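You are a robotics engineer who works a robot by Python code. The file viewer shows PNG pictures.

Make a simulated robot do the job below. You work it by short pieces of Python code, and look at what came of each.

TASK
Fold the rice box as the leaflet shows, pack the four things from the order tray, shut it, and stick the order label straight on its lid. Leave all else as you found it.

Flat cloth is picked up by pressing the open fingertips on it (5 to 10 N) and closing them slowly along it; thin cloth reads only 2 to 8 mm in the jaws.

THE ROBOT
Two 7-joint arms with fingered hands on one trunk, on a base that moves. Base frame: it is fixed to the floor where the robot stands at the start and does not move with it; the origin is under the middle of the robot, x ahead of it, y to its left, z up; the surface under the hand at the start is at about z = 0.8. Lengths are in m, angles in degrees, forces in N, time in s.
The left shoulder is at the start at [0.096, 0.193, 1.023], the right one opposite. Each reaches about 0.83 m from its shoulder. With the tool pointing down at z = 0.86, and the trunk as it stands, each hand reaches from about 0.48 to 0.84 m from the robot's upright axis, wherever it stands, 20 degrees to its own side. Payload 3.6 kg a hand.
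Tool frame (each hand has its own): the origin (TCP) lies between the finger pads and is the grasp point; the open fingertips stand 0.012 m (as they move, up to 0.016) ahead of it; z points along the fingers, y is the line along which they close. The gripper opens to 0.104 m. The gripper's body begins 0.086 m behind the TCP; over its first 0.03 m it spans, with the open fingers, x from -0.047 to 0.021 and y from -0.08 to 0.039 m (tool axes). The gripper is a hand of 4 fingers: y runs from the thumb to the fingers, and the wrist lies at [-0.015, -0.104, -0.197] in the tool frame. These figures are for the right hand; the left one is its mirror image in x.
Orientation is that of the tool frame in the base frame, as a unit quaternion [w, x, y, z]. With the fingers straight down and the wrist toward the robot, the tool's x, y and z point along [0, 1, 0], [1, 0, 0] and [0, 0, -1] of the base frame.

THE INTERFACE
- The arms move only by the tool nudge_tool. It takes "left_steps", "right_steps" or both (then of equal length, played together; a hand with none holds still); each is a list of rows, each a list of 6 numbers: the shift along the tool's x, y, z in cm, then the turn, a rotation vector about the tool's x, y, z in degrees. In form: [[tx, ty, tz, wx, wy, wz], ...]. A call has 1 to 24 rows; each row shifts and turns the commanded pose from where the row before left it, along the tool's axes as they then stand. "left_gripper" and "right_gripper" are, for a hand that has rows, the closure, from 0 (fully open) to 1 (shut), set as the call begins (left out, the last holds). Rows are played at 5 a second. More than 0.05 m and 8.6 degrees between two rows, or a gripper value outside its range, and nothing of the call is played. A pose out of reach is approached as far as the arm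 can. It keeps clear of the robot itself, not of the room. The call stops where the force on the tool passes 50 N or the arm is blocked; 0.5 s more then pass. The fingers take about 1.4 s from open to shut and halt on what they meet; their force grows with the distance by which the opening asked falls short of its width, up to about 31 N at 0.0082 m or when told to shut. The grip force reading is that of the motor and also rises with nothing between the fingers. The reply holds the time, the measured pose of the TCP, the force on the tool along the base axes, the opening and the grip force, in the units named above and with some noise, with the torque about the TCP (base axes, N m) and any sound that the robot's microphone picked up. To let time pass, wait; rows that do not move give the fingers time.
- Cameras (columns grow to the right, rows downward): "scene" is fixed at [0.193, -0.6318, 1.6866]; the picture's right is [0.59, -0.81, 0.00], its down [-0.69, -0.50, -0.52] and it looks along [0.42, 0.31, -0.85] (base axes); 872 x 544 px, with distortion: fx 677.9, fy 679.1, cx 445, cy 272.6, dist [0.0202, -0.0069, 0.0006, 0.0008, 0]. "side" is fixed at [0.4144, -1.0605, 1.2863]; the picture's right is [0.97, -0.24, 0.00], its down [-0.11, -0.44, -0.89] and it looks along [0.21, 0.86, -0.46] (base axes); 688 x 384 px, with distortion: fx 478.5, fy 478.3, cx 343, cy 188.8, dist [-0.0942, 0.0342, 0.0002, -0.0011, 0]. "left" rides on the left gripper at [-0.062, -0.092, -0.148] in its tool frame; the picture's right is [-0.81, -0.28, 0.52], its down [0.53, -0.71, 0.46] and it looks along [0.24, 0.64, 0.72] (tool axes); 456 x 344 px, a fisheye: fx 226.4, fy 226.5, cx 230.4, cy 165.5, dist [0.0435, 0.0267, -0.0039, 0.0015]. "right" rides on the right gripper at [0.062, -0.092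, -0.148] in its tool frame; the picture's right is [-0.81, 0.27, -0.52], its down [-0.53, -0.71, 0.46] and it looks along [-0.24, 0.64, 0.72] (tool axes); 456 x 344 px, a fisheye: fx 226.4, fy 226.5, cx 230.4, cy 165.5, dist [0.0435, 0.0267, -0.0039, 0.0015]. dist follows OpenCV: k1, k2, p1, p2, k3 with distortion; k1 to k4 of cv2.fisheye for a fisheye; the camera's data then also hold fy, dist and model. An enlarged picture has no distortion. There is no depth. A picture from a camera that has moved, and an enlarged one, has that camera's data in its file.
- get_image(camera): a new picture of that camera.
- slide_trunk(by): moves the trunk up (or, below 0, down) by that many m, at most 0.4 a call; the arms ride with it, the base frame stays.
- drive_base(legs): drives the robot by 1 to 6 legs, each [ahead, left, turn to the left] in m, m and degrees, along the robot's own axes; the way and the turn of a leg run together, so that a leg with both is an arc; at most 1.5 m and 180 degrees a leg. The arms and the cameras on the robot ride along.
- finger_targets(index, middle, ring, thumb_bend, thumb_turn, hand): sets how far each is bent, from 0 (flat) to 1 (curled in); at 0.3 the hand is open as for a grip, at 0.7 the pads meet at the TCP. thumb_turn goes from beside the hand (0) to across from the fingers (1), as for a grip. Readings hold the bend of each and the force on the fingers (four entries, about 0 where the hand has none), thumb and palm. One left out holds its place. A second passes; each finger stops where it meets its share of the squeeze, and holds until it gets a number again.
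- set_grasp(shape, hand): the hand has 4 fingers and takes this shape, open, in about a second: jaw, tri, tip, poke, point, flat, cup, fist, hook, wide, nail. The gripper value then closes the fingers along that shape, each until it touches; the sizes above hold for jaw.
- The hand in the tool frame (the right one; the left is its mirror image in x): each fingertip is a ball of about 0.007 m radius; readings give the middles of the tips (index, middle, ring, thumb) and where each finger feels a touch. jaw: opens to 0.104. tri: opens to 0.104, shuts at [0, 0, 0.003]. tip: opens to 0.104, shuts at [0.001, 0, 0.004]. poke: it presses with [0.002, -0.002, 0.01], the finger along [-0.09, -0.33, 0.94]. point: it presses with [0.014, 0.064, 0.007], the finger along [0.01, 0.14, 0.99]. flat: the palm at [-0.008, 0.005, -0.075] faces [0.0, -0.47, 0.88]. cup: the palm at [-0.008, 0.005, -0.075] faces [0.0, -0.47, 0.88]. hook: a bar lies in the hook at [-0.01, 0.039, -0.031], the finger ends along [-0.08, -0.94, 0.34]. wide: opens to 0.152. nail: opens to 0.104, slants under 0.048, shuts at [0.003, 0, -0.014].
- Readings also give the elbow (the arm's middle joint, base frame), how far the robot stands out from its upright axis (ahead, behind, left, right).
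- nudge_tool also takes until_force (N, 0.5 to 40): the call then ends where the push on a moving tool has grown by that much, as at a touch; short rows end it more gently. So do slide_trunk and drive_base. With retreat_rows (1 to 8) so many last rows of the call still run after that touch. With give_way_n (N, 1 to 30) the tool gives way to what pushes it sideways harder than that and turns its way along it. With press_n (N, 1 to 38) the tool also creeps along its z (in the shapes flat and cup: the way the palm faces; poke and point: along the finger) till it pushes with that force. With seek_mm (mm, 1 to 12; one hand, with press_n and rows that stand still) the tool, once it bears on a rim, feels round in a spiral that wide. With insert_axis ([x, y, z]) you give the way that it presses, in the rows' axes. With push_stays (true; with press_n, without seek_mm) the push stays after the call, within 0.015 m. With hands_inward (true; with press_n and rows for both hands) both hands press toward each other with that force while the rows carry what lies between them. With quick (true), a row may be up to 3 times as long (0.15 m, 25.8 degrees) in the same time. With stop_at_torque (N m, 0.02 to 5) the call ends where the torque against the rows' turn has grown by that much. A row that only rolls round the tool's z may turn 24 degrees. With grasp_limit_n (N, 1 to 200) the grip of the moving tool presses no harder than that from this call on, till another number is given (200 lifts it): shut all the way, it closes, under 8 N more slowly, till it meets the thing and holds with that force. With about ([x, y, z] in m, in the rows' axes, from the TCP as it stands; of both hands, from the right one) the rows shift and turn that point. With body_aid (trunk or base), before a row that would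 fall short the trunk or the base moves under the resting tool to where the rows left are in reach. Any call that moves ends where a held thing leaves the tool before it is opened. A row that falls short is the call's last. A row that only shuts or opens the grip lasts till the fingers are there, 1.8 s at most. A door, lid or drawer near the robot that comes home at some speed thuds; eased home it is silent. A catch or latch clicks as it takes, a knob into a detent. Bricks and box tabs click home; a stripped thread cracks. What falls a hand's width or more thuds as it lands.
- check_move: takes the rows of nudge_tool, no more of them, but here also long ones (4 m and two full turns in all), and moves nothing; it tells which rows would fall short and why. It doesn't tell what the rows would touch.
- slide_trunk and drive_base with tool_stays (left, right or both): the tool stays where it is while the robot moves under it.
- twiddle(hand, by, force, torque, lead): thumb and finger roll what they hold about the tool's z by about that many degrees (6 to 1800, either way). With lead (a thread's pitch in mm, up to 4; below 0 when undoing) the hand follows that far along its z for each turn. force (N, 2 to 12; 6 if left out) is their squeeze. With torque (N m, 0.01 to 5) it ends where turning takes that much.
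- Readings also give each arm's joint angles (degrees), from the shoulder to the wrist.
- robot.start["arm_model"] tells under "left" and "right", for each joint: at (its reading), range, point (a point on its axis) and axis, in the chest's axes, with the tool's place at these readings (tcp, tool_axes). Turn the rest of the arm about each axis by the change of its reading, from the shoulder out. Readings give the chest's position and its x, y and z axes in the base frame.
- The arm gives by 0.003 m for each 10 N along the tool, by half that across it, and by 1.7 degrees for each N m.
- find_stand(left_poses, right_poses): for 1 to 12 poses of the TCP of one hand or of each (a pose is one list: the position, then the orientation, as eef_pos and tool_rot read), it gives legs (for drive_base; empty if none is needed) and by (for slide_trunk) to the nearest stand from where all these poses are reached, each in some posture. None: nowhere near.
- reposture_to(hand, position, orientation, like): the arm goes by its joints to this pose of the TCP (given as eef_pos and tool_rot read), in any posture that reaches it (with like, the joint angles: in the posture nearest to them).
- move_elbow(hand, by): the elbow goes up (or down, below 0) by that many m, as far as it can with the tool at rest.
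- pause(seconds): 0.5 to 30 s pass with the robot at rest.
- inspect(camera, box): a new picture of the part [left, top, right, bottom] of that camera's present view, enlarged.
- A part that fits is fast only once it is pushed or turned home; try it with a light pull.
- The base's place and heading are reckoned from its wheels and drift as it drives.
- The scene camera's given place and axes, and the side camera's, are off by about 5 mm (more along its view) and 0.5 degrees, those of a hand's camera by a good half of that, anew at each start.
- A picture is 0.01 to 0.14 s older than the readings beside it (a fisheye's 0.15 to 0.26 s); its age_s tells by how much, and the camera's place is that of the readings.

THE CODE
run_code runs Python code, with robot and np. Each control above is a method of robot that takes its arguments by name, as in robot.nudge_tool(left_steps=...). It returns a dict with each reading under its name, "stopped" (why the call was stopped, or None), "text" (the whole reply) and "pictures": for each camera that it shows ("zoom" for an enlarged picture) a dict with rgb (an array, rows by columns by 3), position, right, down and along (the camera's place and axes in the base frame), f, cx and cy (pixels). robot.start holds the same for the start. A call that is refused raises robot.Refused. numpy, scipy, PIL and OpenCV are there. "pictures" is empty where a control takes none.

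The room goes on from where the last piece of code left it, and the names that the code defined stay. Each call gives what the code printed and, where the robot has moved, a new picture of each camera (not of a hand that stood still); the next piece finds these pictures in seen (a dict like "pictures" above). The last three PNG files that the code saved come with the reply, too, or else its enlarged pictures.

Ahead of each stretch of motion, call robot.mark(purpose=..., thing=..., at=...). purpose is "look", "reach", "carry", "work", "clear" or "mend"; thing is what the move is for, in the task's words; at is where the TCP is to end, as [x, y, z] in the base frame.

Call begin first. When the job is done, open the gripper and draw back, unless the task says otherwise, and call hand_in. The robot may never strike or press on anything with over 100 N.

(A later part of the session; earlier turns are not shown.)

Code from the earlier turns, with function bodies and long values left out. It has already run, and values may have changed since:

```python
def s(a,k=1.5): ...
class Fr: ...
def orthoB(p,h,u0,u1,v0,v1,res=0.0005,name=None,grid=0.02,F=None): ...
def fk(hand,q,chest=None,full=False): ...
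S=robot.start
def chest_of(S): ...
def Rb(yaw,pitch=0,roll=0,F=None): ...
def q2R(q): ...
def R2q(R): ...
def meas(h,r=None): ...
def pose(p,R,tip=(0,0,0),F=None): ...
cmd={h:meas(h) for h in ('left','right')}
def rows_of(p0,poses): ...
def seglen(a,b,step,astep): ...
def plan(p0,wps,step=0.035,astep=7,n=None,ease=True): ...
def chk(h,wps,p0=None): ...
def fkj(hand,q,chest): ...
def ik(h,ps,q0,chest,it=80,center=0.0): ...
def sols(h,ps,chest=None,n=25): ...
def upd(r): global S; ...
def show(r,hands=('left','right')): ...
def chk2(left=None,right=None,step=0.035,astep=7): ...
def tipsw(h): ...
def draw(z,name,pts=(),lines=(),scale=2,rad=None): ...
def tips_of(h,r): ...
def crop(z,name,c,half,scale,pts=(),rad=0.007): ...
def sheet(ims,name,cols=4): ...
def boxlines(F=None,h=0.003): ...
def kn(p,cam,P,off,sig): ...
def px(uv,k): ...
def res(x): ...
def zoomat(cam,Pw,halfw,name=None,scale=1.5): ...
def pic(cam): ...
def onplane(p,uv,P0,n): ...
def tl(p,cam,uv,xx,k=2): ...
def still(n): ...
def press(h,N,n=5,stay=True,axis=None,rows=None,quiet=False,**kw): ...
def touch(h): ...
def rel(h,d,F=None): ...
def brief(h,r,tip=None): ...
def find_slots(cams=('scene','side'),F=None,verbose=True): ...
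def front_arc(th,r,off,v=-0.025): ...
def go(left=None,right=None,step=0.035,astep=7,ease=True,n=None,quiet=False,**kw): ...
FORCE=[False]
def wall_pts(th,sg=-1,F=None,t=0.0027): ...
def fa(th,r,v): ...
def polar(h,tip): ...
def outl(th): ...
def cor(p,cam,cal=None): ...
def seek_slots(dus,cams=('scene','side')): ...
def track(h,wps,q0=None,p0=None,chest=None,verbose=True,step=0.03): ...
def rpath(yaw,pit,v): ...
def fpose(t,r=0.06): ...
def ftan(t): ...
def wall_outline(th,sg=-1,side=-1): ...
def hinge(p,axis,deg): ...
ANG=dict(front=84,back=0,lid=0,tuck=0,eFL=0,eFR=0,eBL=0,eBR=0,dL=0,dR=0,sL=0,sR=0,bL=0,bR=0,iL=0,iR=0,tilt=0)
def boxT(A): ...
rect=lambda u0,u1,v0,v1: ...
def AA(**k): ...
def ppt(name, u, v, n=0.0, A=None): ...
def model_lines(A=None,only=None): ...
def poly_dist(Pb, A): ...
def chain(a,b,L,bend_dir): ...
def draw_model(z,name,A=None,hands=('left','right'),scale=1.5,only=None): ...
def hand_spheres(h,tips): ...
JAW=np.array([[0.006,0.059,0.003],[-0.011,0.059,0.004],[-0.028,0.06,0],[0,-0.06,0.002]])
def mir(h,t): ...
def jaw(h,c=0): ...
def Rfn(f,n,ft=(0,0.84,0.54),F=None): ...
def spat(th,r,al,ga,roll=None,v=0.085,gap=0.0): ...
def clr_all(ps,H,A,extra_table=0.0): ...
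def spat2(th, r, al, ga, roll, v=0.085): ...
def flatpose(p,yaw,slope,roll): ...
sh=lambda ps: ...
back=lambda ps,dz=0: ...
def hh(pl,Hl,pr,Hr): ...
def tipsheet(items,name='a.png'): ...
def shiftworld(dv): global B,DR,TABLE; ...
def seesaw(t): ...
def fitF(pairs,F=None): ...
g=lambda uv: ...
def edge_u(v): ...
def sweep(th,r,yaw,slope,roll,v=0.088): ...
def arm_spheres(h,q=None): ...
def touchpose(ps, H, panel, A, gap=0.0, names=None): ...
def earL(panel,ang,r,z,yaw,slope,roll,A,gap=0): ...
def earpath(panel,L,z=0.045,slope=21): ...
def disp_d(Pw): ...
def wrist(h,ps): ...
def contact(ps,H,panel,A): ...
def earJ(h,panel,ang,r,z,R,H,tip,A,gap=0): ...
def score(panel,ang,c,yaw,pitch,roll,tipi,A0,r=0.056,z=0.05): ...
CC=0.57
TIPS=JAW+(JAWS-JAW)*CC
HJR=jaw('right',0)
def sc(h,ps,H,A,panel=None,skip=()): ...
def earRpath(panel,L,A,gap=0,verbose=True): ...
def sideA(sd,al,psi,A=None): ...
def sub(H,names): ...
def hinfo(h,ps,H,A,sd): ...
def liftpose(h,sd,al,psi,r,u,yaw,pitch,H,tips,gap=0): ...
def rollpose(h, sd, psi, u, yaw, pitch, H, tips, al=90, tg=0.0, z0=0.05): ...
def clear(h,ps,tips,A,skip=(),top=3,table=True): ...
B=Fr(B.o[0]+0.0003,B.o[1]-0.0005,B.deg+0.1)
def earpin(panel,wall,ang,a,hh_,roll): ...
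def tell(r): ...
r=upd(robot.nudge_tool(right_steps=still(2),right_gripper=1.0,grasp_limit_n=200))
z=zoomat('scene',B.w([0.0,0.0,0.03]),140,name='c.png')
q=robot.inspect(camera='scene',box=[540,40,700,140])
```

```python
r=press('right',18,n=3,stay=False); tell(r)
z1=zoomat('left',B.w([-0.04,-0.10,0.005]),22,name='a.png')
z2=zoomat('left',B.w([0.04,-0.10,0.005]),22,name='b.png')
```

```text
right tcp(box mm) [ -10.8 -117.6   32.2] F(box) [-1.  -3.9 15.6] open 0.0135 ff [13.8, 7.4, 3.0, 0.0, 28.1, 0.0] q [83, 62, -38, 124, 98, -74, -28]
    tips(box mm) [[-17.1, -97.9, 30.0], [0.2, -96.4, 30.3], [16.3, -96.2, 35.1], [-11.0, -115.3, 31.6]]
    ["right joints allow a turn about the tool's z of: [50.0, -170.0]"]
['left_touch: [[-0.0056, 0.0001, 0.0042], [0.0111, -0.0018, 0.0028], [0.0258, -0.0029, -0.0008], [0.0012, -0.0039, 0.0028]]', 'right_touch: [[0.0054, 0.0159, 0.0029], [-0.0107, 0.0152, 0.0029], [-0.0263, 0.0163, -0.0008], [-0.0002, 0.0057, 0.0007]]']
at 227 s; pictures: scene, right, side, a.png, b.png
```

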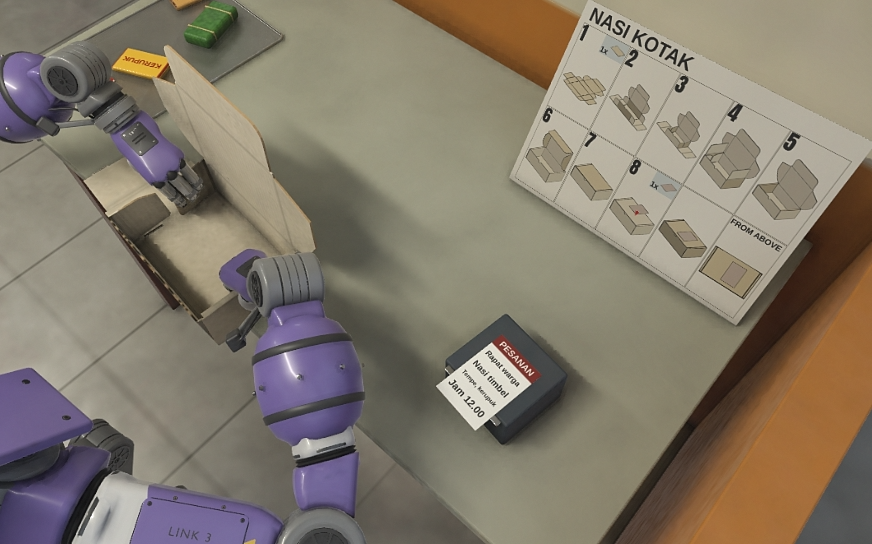

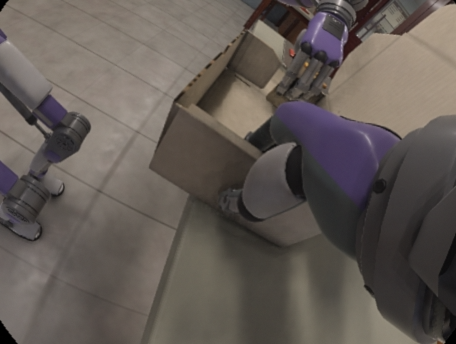

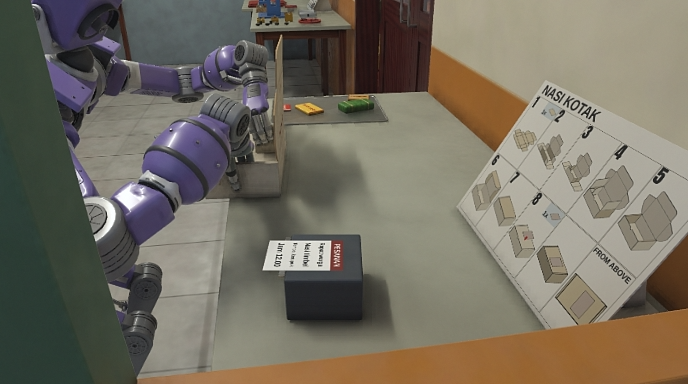

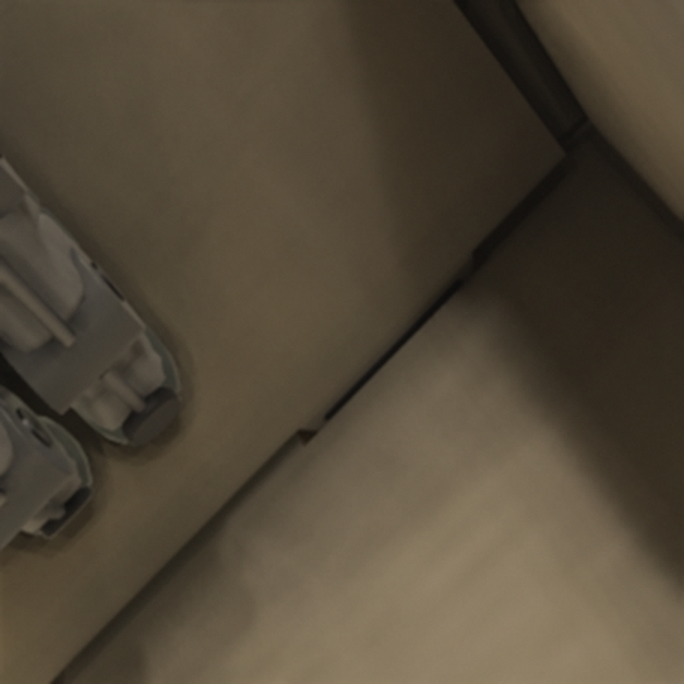

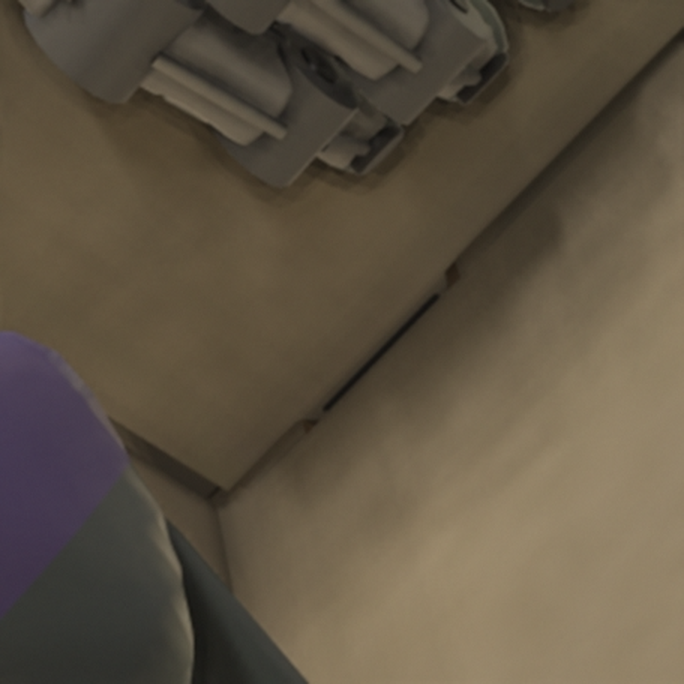

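```python
ANG.update(sR=90,bR=90,iR=90,eFR=90,eBR=90,front=85,back=90,eBL=101)
B=Fr(*B.w((0,0.0134,0))[:2],B.deg)
z=zoomat('scene',B.w([0.0,0.03,0.03]),150)
draw_model(z,'a.png',A=AA(),hands=(),scale=1.5)
z=zoomat('side',B.w([0.0,-0.05,0.05]),80)
draw_model(z,'b.png',A=AA(),hands=(),scale=1.5)
```

```text
at 227 s; pictures: a.png, b.png
```

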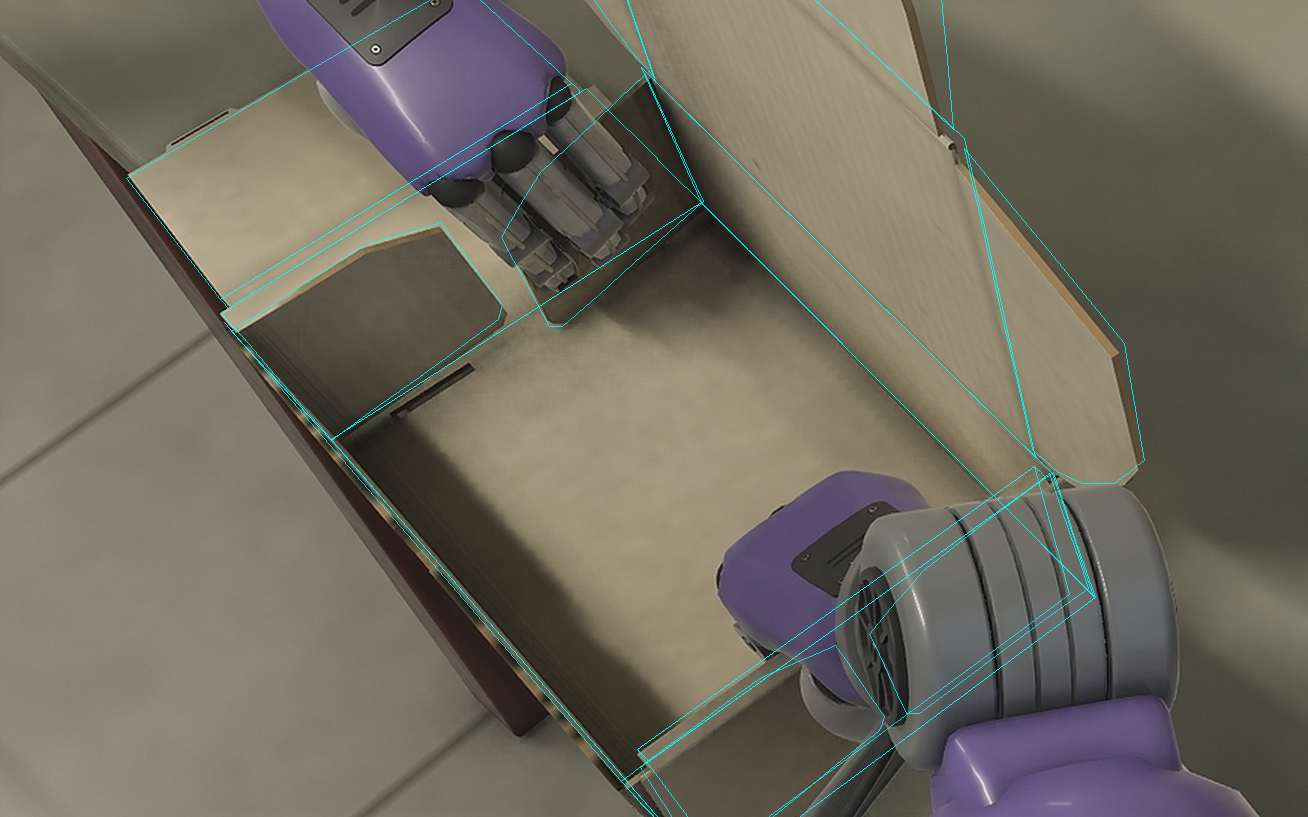

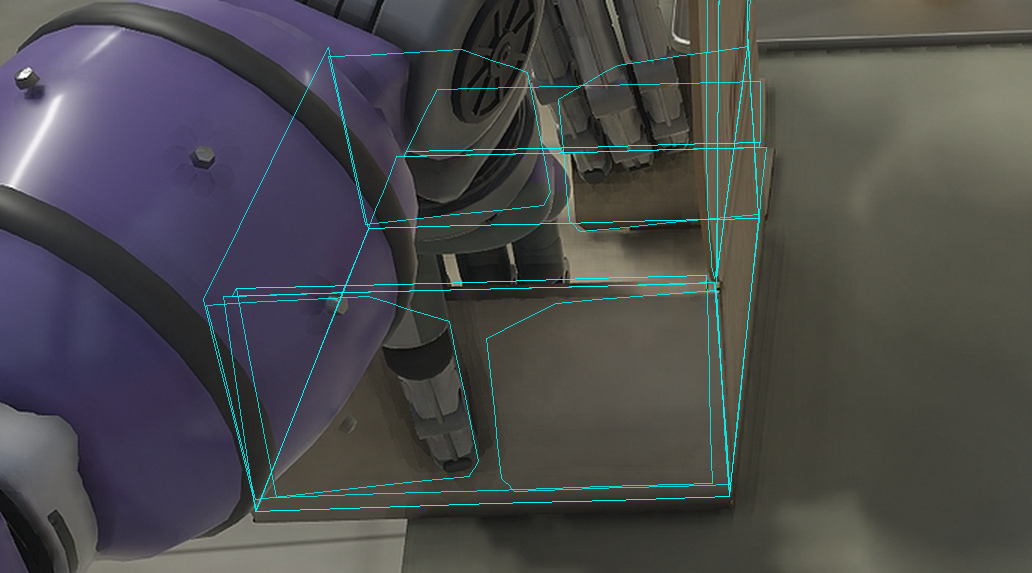

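```python
ANG.update(lid=-1,tuck=-6)
def moved(ps,F0,F1,d=(0,0,0)):
    return (F1.w(F0.b(ps[0])+np.array(d,float)),F1.R@F0.R.T@ps[1])
piv=B.w((0,-0.12,0)); dg=B.deg+6.3
F1=Fr(0,0,dg); o=piv-F1.R@np.array([0,-0.12,0]); F1=Fr(o[0],o[1],dg)
cmd['right']=meas('right')
tl=moved(cmd['left'],B,F1,(0,0.011,0.0)); tr=moved(cmd['right'],B,F1,(0,0,0.005))
robot.mark(purpose='carry',thing='rice box, turned so that its left side panel overhangs',at=[float(x) for x in tr[0]])
r=go(left=[tl],right=[(cmd['right'][0]+[0,0,0.005],cmd['right'][1]),tr],n=5)
B=F1; ANG.update(eBL=90)
print(edge_u(0.26),edge_u(0),edge_u(-0.12))
z=zoomat('scene',B.w([0.0,0.05,0.03]),150)
draw_model(z,'a.png',A=AA(),hands=(),scale=1.5)
```

```text
left tcp(box mm) [ -5.4 118.4  41.2] F(box) [ 0.8 -0.4  1.1] open 0.0 ff [9.2, 3.9, 2.0, 0.1, 14.3, 0.1] q [93, 51, -46, 116, 96, -75, -40]
    tips(box mm) [[-7.1, 114.9, 36.8], [7.2, 115.8, 39.6], [21.6, 115.8, 46.5], [-4.1, 127.4, 38.5]]
right tcp(box mm) [ -10.  -132.1   31. ] F(box) [0.3 1.8 7.8] open 0.0141 ff [15.2, 8.0, 3.4, 0.0, 24.5, 0.1] q [84, 59, -38, 121, 102, -78, -34]
    tips(box mm) [[-19.6, -112.8, 28.9], [-2.5, -110.5, 30.6], [15.2, -109.0, 31.4], [-10.4, -129.8, 30.4]]
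    ["left joints allow a turn about the tool's z of: [160.0, -170.0]", "right joints allow a turn about the tool's z of: [60.0, -170.0]"]
-0.024118381904264775 -0.028269657897057522 -0.030185631432192633
at 228 s; pictures: scene, right, left, side, a.png
```

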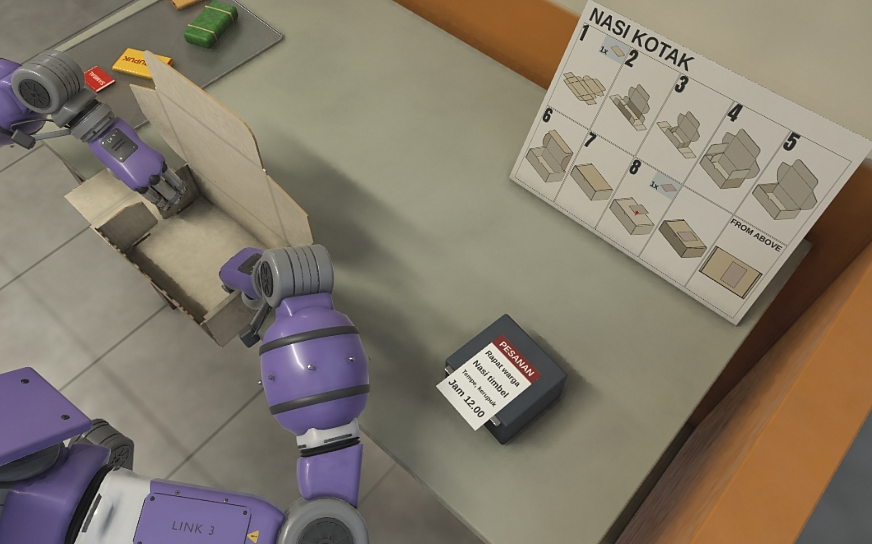

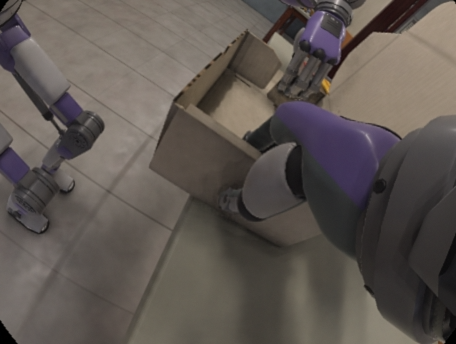

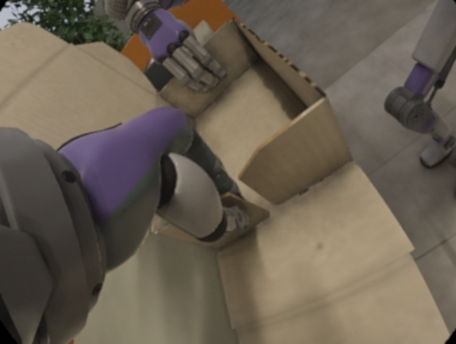

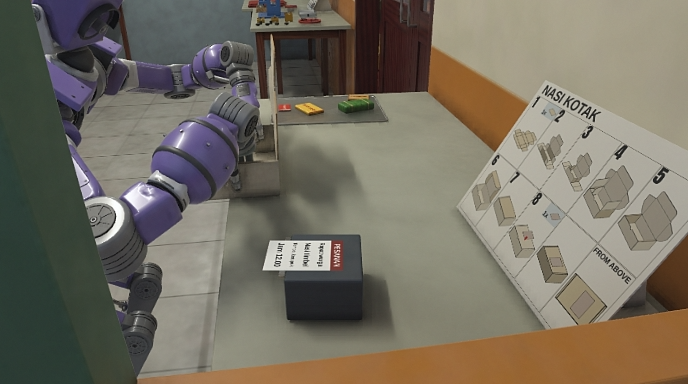

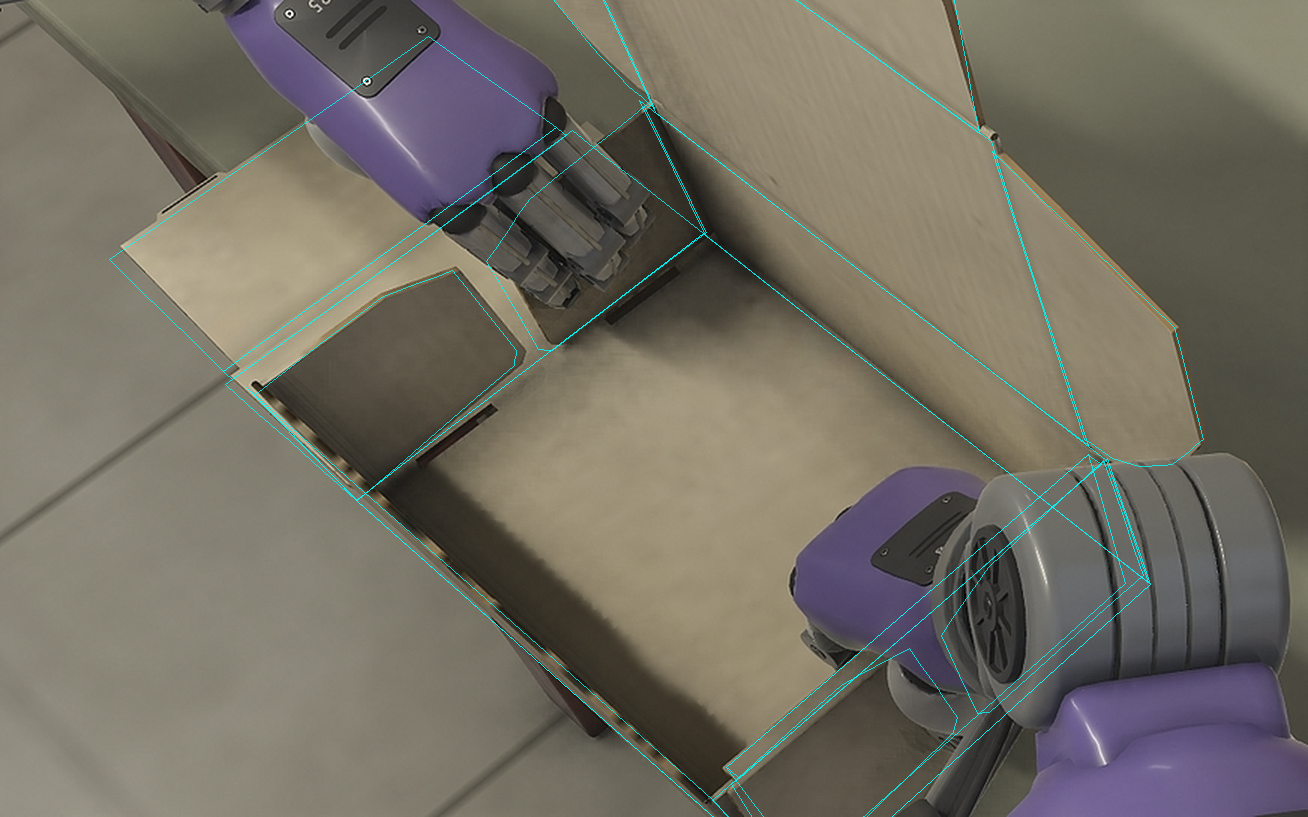

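```python
def go(left=None,right=None,step=0.035,astep=7,ease=True,n=None,quiet=False,lead=0,tail=0,**kw):
    W={h:w for h,w in (('left',left),('right',right)) if w is not None}
    if n is None: n=max(len(plan(cmd[h],w,step,astep,ease=ease)) for h,w in W.items())
    PL={}
    for h,w in W.items():
        ld=lead.get(h,0) if isinstance(lead,dict) else lead; mx=max(lead.values()) if isinstance(lead,dict) else lead
        p=plan(cmd[h],w,step,astep,n=n+mx-ld,ease=ease); PL[h]=[cmd[h]]*ld+p+[p[-1]]*tail
    n=len(next(iter(PL.values())))
    k=int(np.ceil(n/24)); cuts=np.linspace(0,n,k+1).round().astype(int)
    for a,b in zip(cuts[:-1],cuts[1:]):
        args={h+'_steps':rows_of(cmd[h],PL[h][a:b]) for h in W}
        c=robot.check_move(**args)['text']
        if 'fall short' in c and not kw.get('body_aid') and not FORCE[0]:
            raise RuntimeError('NOT MOVED: '+' '.join(l for l in c.split('\n') if 'fall short' in l))
        r=upd(robot.nudge_tool(**args,**kw))
        short='out of reach' in r['text']
        for l in r['text'].split('\n'):
            if any(k_ in l for k_ in('out of reach','sound','heard','click','thud')): print('!!',l)
        for h in W:
            cmd[h]=PL[h][b-1]
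            if r['stopped'] or short or kw.get('press_n') or np.linalg.norm(meas(h)[0]-cmd[h][0])>0.012: cmd[h]=meas(h)
        if r['stopped']: break
    if not quiet: show(r,W.keys())
    return r
piv=B.w((0,-0.12,0)); dg=B.deg-0.55; F1=Fr(0,0,dg); o=piv-F1.R@np.array([0,-0.12,0]); B=Fr(o[0],o[1],dg)
RH=pose((-0.004,-0.042,0.017),Rb(90,-2),JAW[1]*[0,1,1])
print(clear('right',RH,HJR,AA(),top=4))
robot.mark(purpose='reach',thing='base of the rice box, to hold it down',at=[float(x) for x in RH[0]])
r=go(right=[RH],n=6,lead=2,right_gripper=0.0)
z=zoomat('left',B.w([0.0,-0.11,0.03]),50,name='a.png')
z2=zoomat('left',B.w([-0.04,-0.115,0.005]),22,name='b.png')
```

```text
[(7, 'base', 'mid3'), (8, 'bR', 'th1'), (8, 'sR', 'th1'), (10, 'TABLE', 'mid3')]
right tcp(box mm) [  -4.4 -101.8   18. ] F(box) [-0.3 -1.9  4.7] open 0.1006 ff [0.0, 4.3, 0.1, 0.0, 0.3, 0.0] q [88, 52, -44, 121, 93, -82, -26]
    tips(box mm) [[-10.1, -42.9, 13.6], [6.2, -45.9, 12.4], [22.6, -42.1, 16.3], [-4.9, -160.6, 18.0]]
    ["right joints allow a turn about the tool's z of: [160.0, -170.0]"]
at 232 s; pictures: scene, right, side, a.png, b.png
```

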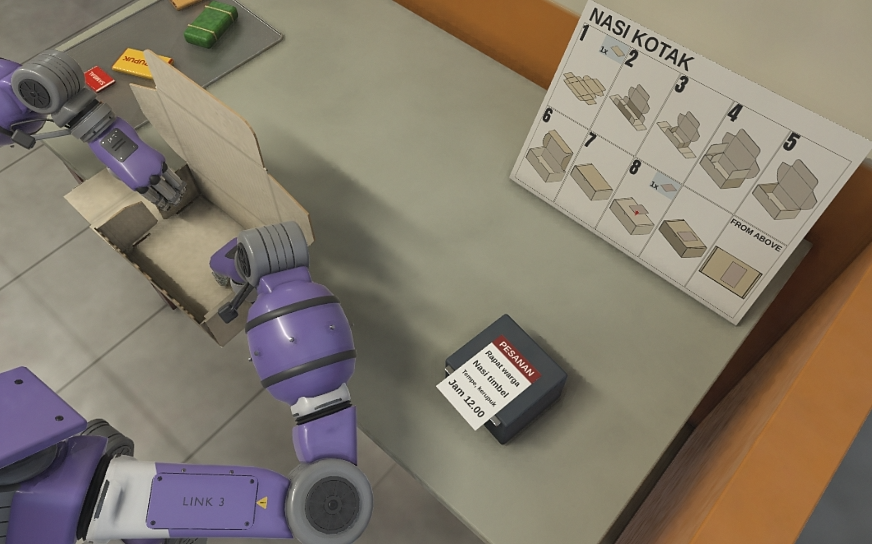

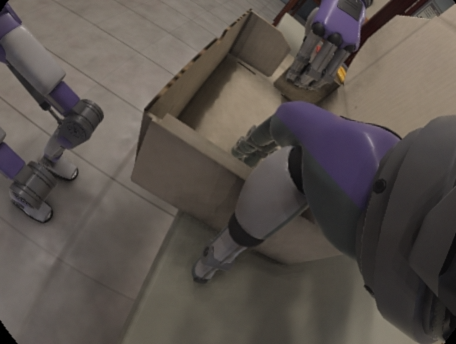

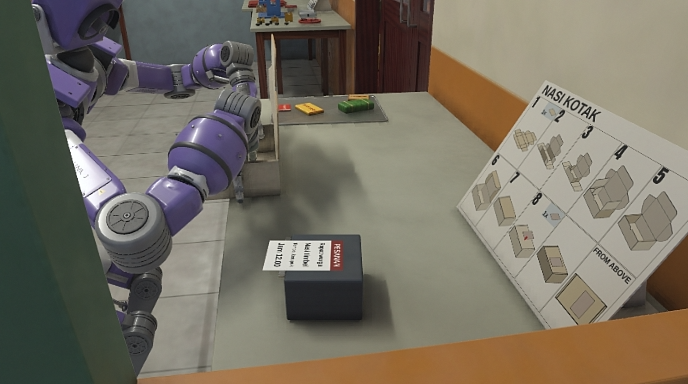

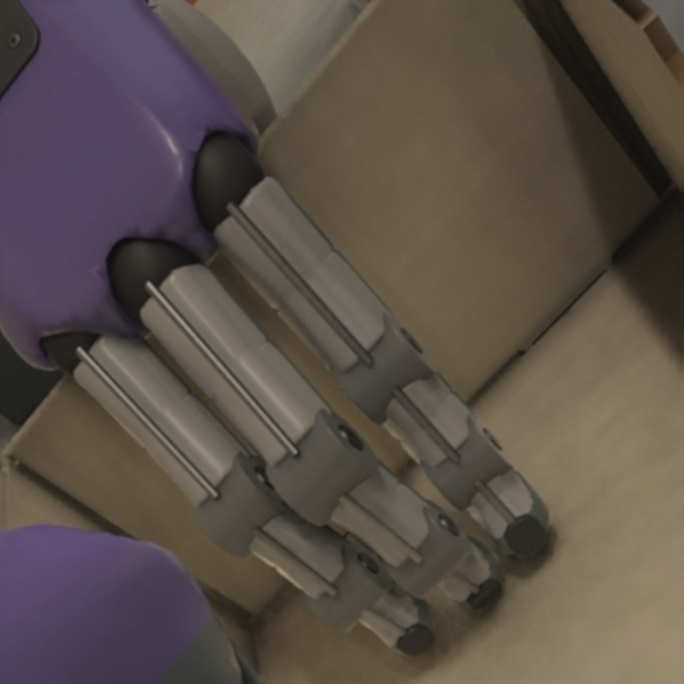

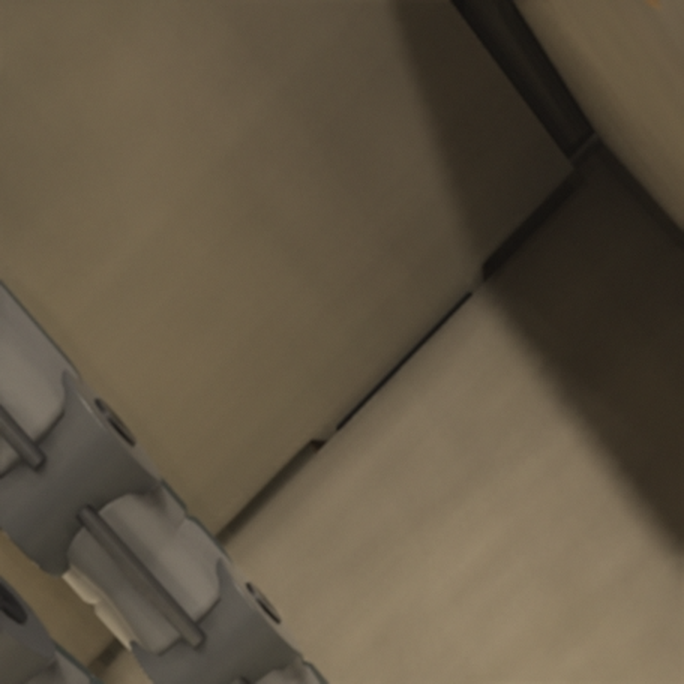

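```python
r=press('right',16,n=2)
z=zoomat('scene',B.w([-0.05,-0.1,0.05]),55)
draw_model(z,'a.png',A=AA(),hands=(),only=('sR','bR','iR','front','base'),scale=1.2)
z=zoomat('right',B.w([-0.06,-0.12,0.05]),60)
draw_model(z,'b.png',A=AA(),hands=(),only=('sR','bR','iR','front','base'),scale=1.5)
try: Bn=find_slots()
except Exception as e: print(e)
z=zoomat('scene',B.w([0.0,0.12,0.03]),110)
draw_model(z,'c.png',A=AA(),hands=(),scale=1.2)
```

```text
right tcp(box mm) [  -4.5 -101.2   15.6] F(box) [-1.5 -3.9 14.4] open 0.1031 ff [0.1, 13.7, 0.0, 0.1, 0.1, 0.0] q [88, 52, -44, 121, 93, -81, -27]
    tips(box mm) [[-10.1, -42.3, 12.0], [6.5, -43.9, 10.6], [22.6, -41.6, 14.9], [-5.1, -160.0, 14.8]]
    ["right joints allow a turn about the tool's z of: [160.0, -170.0]"]
[(1, 'scene', [0.0009, 0.001])]
shift [0.9 1. ] turn 0.00
at 233 s; pictures: scene, side, a.png, b.png, c.png
```

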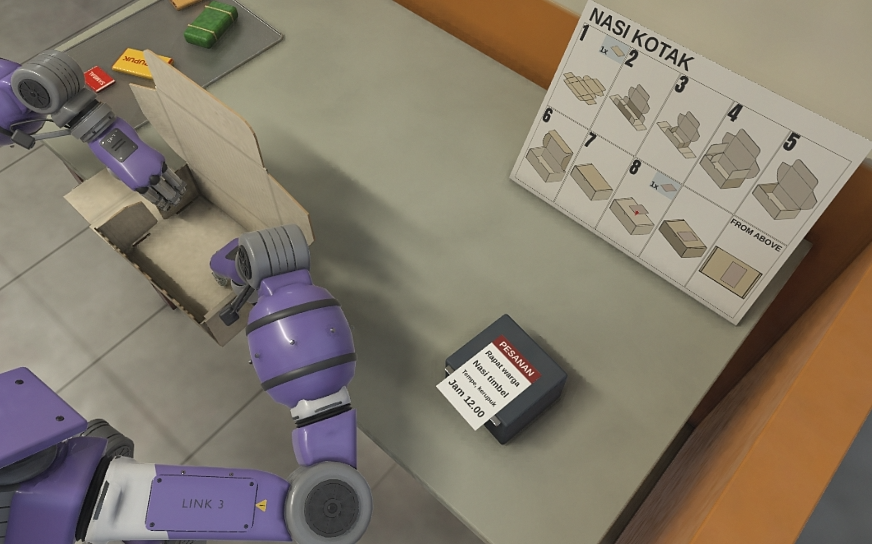

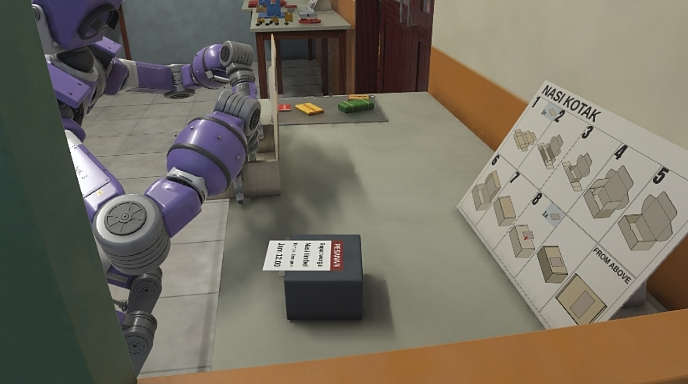

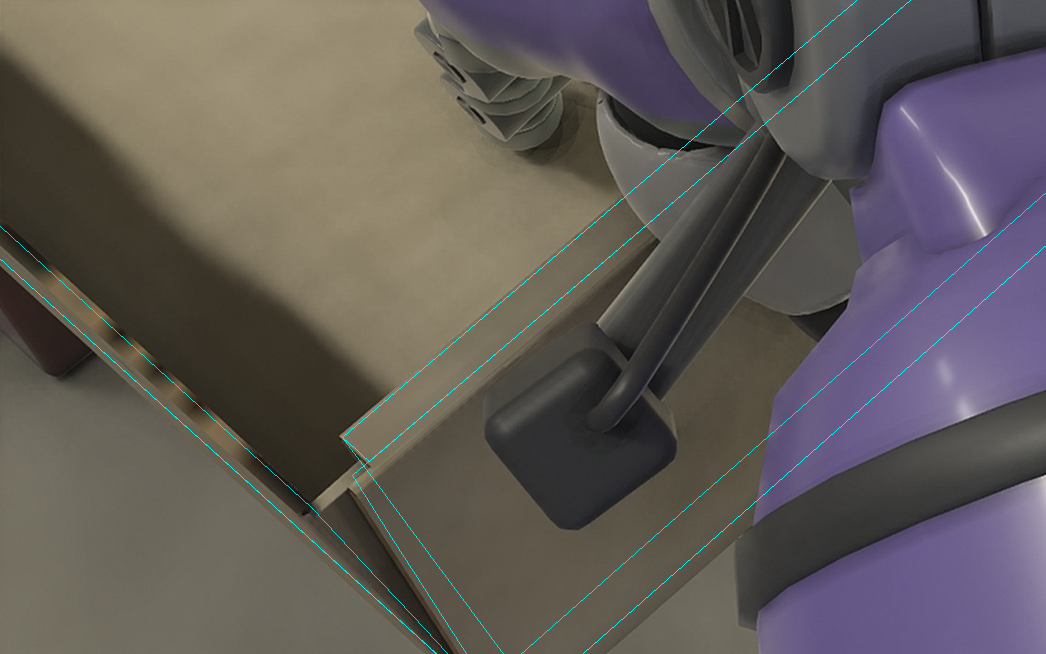

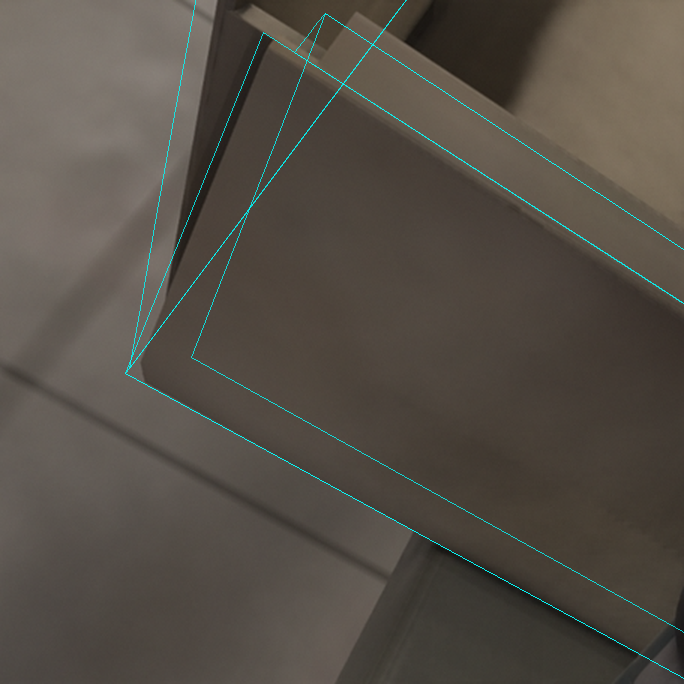

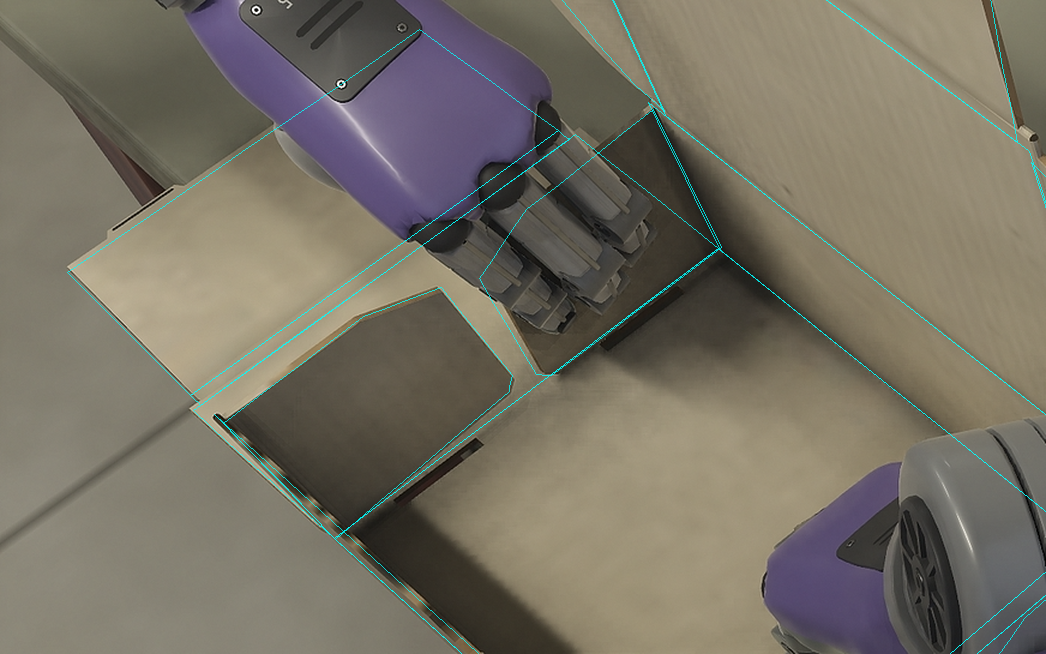

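```python
B=Fr(*B.w((0.0008,0.0008,0))[:2],B.deg)
HL=jaw('left',CC); ANG.update(back=86)
LAl=[]
for al,r_,u,pi,yw in ((0,.030,-.076,42,76),(15,.030,-.076,42,76),(30,.032,-.070,42,78),(45,.034,-.053,42,81),(60,.035,-.035,41,84),(75,.036,-.02,40,86),(88,.036,-.012,40,88)):
    ps,A=liftpose('left','L',al,0.27*al,r_,u,-yw,pi,HL,TIPS); LAl.append(ps); print(al,(B.b(ps[0])*1000).round(),hinfo('left',ps,HL,A,'L')[0],clear('left',ps,HL,A,skip=('iL',),top=2))
und=(LAl[0][0]+[0,0,-0.012],LAl[0][1])
LU=[pose((0.012,0.122,0.075),Rb(-90,5,7)),pose((0.0,0.135,0.108),Rb(-89,10,3)),pose((-0.055,0.185,0.10),Rb(-85,24)),pose((-0.11,0.225,0.055),Rb(-81,35)),pose((-0.132,0.243,0.0),Rb(-78,40)),pose((-0.131,0.252,-0.072),Rb(-76,42)),pose((-0.111,0.255,-0.090),Rb(-76,42)),und]
print([clear('left',ps,HL,AA(),top=1)[0] for ps in plan(cmd['left'],LU,0.02,ease=False)])
RLl=[]
for psi,pi in ((50,41),(70,41),(90,36),(110,28),(130,17),(147,6)):
    ps,A=rollpose('left','L',psi,-0.008,-90,pi,HL,TIPS,tg=0.0005); RLl.append(ps); print(psi,(B.b(ps[0])*1000).round(),clear('left',ps,HL,A,skip=('iL','sL','eFL','eBL'),top=2),hh(ps,HL,meas('right'),HJR))
H9=jaw('left',0.88)
for z_ in (0.02,0.026,0.032):
    ps=pose((-0.008,0.120,z_),Rb(-90,3),(0,0,0.0035)); print(z_,clear('left',ps,H9,sideA('L',90,180),skip=('iL','sL','eFL','eBL'),top=3))
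Q,E=track('left',LU+LAl+RLl)
chk2(left=LU)
```

```text
0 [-82. 261. -77.] ('mid1', -76, 72, np.float64(-0.1)) [(13, 'TABLE', 'ring2'), (33, 'bL', 'mid1')]
15 [-82. 273. -30.] ('mid1', -67, 53, np.float64(0.0)) [(13, 'TABLE', 'ring3'), (37, 'bL', 'mid2')]
30 [-75. 270.  16.] ('mid1', -61, 67, np.float64(0.0)) [(32, 'TABLE', 'ring3'), (38, 'bL', 'mid2')]
45 [-57. 248.  60.] ('mid1', -44, 76, np.float64(-0.0)) [(35, 'bL', 'idx3'), (40, 'sL', 'idx3')]
60 [-38. 215.  90.] ('mid2', -24, 52, np.float64(0.0)) [(31, 'bL', 'idx3'), (37, 'sL', 'idx3')]
75 [-22. 179. 106.] ('mid2', -9, 55, np.float64(0.0)) [(30, 'bL', 'mid3'), (36, 'sL', 'mid3')]
88 [-13. 144. 109.] ('idx3', -18, 36, np.float64(-0.0)) [(29, 'bL', 'mid3'), (31, 'sL', 'th3')]
[(21, 'eBL', 'th3'), (18, 'eBL', 'mid3'), (23, 'eBL', 'mid3'), (29, 'eFL', 'idx3'), (23, 'eFL', 'idx3'), (26, 'eFL', 'idx3'), (35, 'eFL', 'idx3'), (41, 'eFL', 'idx3'), (45, 'eFL', 'mid2'), (46, 'iL', 'th3'), (43, 'iL', 'th3'), (41, 'iL', 'th3'), (38, 'iL', 'ring3'), (26, 'iL', 'ring3'), (18, 'iL', 'ring3'), (15, 'iL', 'ring3'), (15, 'iL', 'ring2'), (18, 'iL', 'ring1'), (16, 'iL', 'ring1'), (13, 'iL', 'palm'), (11, 'iL', 'mid1')]
50 [ -8. 112. 111.] [(3, 'bL', 'th3'), (54, 'dL', 'palm')] (128, 'mid3', 'mid1')
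70 [ -8. 112.  92.] [(6, 'bL', 'th3'), (53, 'dL', 'palm')] (120, 'mid3', 'mid1')
90 [ -8. 110.  81.] [(14, 'bL', 'th3'), (51, 'dL', 'palm')] (112, 'mid3', 'mid1')
110 [ -8. 107.  72.] [(17, 'bL', 'th3'), (46, 'base', 'th3')] (100, 'mid2', 'mid1')
130 [ -8. 105.  57.] [(18, 'bL', 'th2'), (37, 'base', 'th3')] (87, 'mid2', 'mid1')
147 [ -8. 103.  36.] [(13, 'bL', 'th1'), (22, 'base', 'th3')] (76, 'mid1', 'mid1')
0.02 [(5, 'bL', 'palm'), (10, 'base', 'mid3'), (12, 'TABLE', 'th3')]
0.026 [(11, 'bL', 'palm'), (16, 'base', 'mid3'), (18, 'TABLE', 'th3')]
0.032 [(14, 'bL', 'idx1'), (22, 'base', 'mid3'), (24, 'TABLE', 'th3')]
left err 0.0429 min margins [0, 46, 0, 23, 0, 35, 52] end [100, 53, -58, 114, 106, -72, -39] elbow z min 0.92
['every row is in reach']
at 233 s; pictures: scene, side
```

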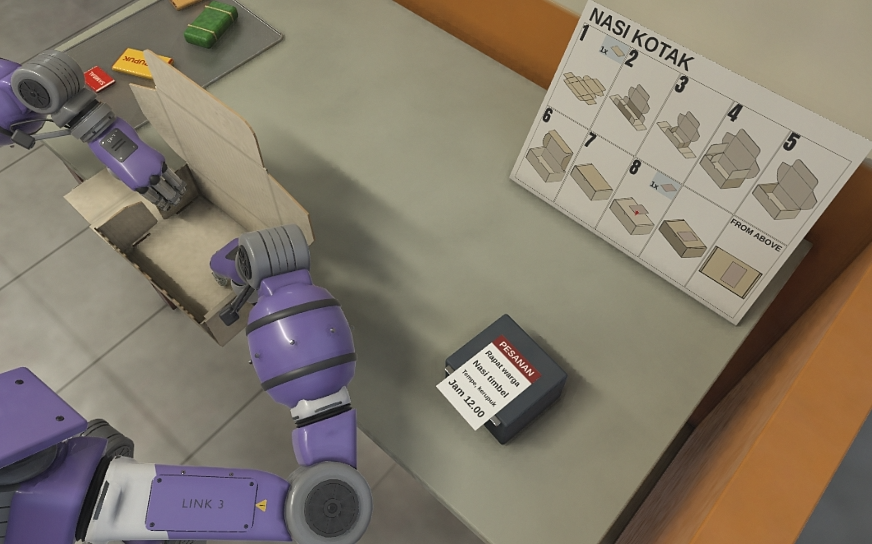

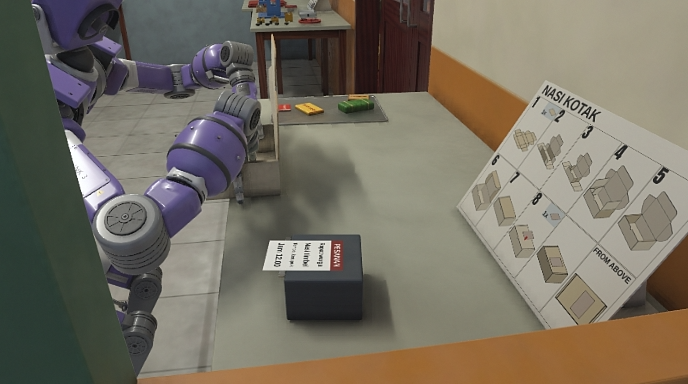

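```python
robot.mark(purpose='reach',thing='left side wall of the rice box',at=[float(x) for x in LU[-1][0]])
r=go(left=LU,step=0.035,lead=2,left_gripper=CC,grasp_limit_n=200)
print(B.b(np.array(S['left_elbow'])), (meas('left')[0]-cmd['left'][0]).round(4))
try: Bn=find_slots()
except Exception as e: print(e)
z=zoomat('scene',B.w([0.0,0.15,0.03]),120)
draw_model(z,'a.png',A=AA(),hands=('left',),scale=1.3)
```

```text
left tcp(box mm) [-80.8 261.4 -86.3] F(box) [-0.2  0.3  0.5] open 0.0442 ff [0.1, 0.0, 0.1, 0.1, 0.1, 0.0] q [27, 39, 17, 96, 119, -91, -85]
    tips(box mm) [[-80.8, 236.4, -69.6], [-63.5, 239.8, -69.5], [-48.5, 246.5, -66.4], [-85.9, 280.5, -108.9]]
    ["left joints allow a turn about the tool's z of: [110.0, -220.0]"]
[-0.39264508  0.38520767 -0.0161    ] [0.0012 0.0005 0.003 ]
[(1, 'scene', [0.0026, 0.0052]), (1, 'side', [0.0052, 0.0051])]
shift [3.9 5.1] turn 0.00
at 238 s; pictures: scene, left, side, a.png
```

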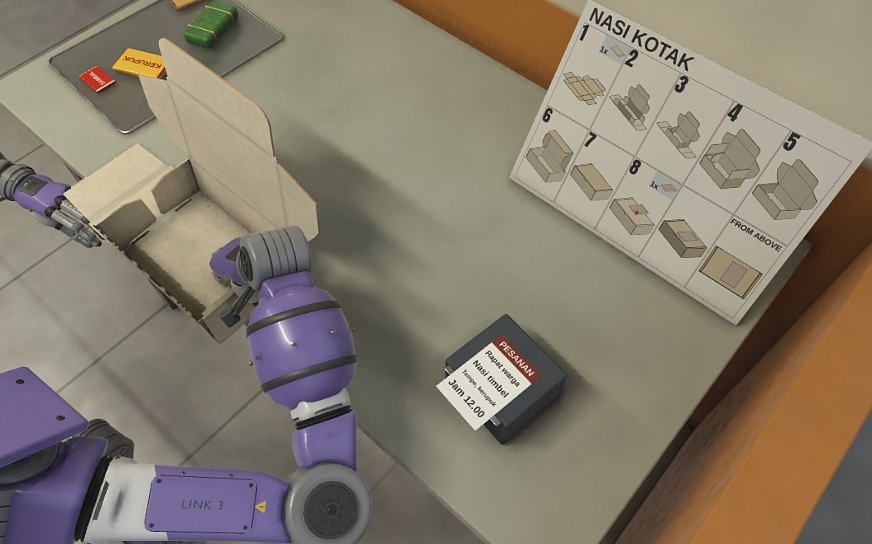

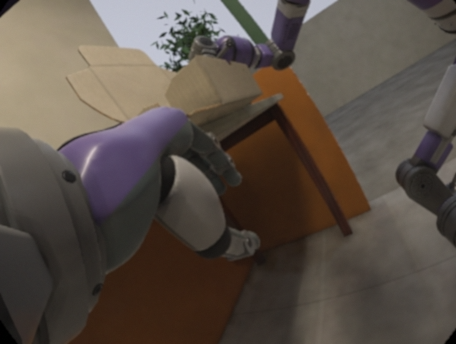

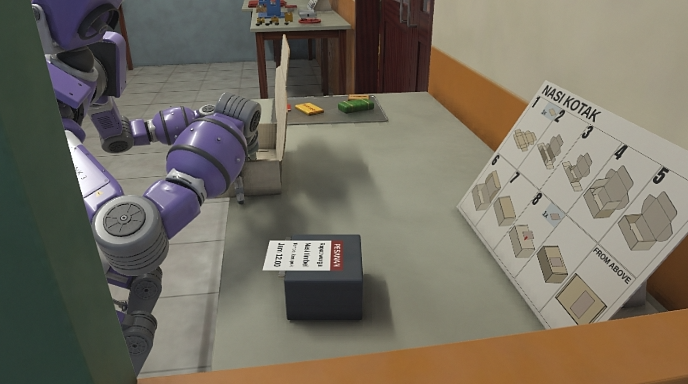

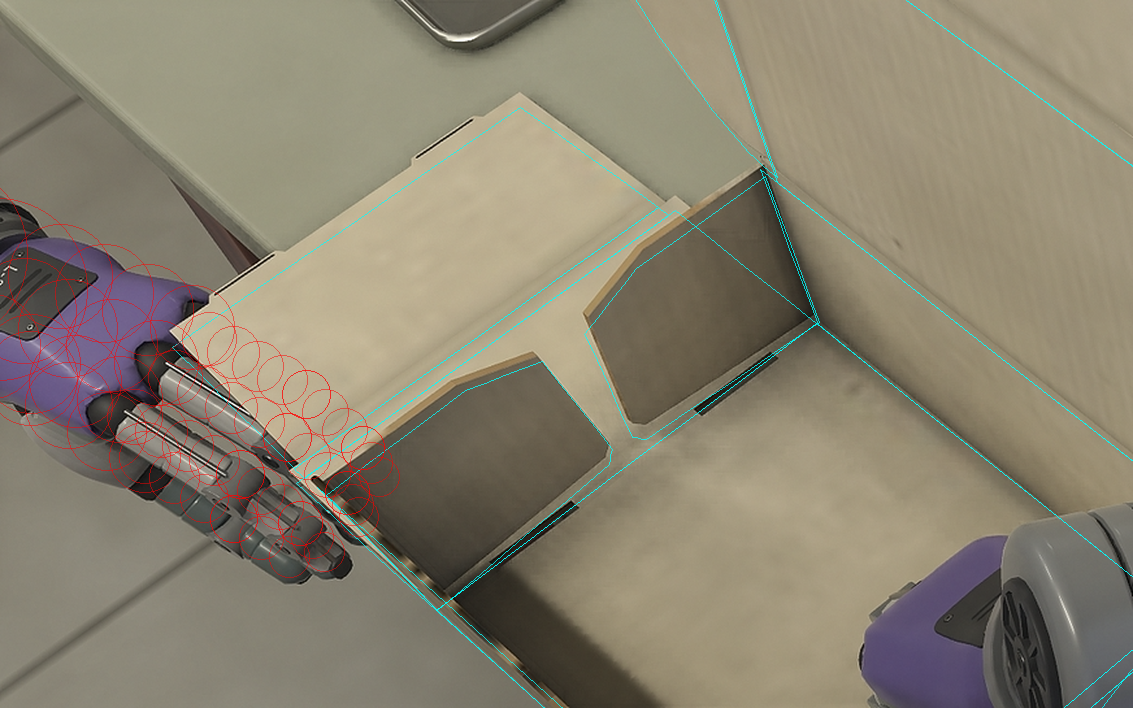

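```python
show(r,['right'])
B=Fr(*B.w((0.003,0.0053,0))[:2],B.deg-0.1); ANG.update(back=85.5,front=85)
LAl=[]
for al,r_,u,pi,yw in ((0,.028,-.076,42,76),(15,.029,-.076,42,76),(30,.032,-.070,42,78),(45,.034,-.053,42,81),(60,.035,-.035,41,84),(75,.036,-.02,40,86),(88,.036,-.012,40,88)):
    ps,A=liftpose('left','L',al,0.27*al,r_,u,-yw,pi,HL,TIPS); LAl.append(ps); print(al,clear('left',ps,HL,A,skip=('iL',),top=1))
cmd['left']=meas('left')
robot.mark(purpose='work',thing='left side wall of the rice box',at=[float(x) for x in LAl[-1][0]])
r=go(left=LAl,step=0.024)
A=sideA('L',90,22)
z=zoomat('scene',B.w([0.0,0.11,0.06]),100)
draw_model(z,'a.png',A=A,hands=(),only=('sL','bL','iL','eFL','eBL','base'),scale=1.3)
show(r,['right'])
```

```text
right tcp(box mm) [ -3.9 -99.9  13.6] F(box) [ 0.   2.1 16.1] open 0.1037 ff [0.1, 15.4, 0.0, 0.0, 0.0, 0.1] q [87, 52, -44, 121, 93, -80, -28]
    tips(box mm) [[-9.6, -40.9, 10.8], [7.9, -40.1, 9.6], [23.1, -40.2, 13.8], [-4.3, -158.6, 11.9]]
    ["left joints allow a turn about the tool's z of: [110.0, -220.0]"]
0 [(9, 'TABLE', 'ring2')]
15 [(10, 'TABLE', 'ring3')]
30 [(31, 'TABLE', 'ring3')]
45 [(35, 'bL', 'idx3')]
60 [(31, 'bL', 'idx3')]
75 [(30, 'bL', 'mid3')]
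88 [(29, 'bL', 'mid3')]
left tcp(box mm) [-14.4 145.2 106. ] F(box) [-0.6  1.   0.7] open 0.0442 ff [1.6, 0.0, 0.1, 0.1, 0.0, 0.0] q [66, 44, -8, 107, 123, -82, -52]
    tips(box mm) [[-19.2, 120.5, 121.0], [-1.9, 119.9, 121.9], [14.1, 123.3, 125.2], [-14.9, 167.0, 83.0]]
    ["left joints allow a turn about the tool's z of: [140.0, -200.0]"]
right tcp(box mm) [  -6.4 -104.    14.7] F(box) [ 1.6  4.1 15.7] open 0.1036 ff [0.0, 15.0, 0.0, 0.0, 0.0, 0.0] q [87, 52, -44, 121, 93, -80, -28]
    tips(box mm) [[-12.2, -45.0, 11.9], [5.3, -45.2, 10.7], [20.5, -44.2, 14.9], [-6.7, -162.7, 13.0]]
    ["left joints allow a turn about the tool's z of: [140.0, -200.0]"]
at 242 s; pictures: scene, left, side, a.png
```

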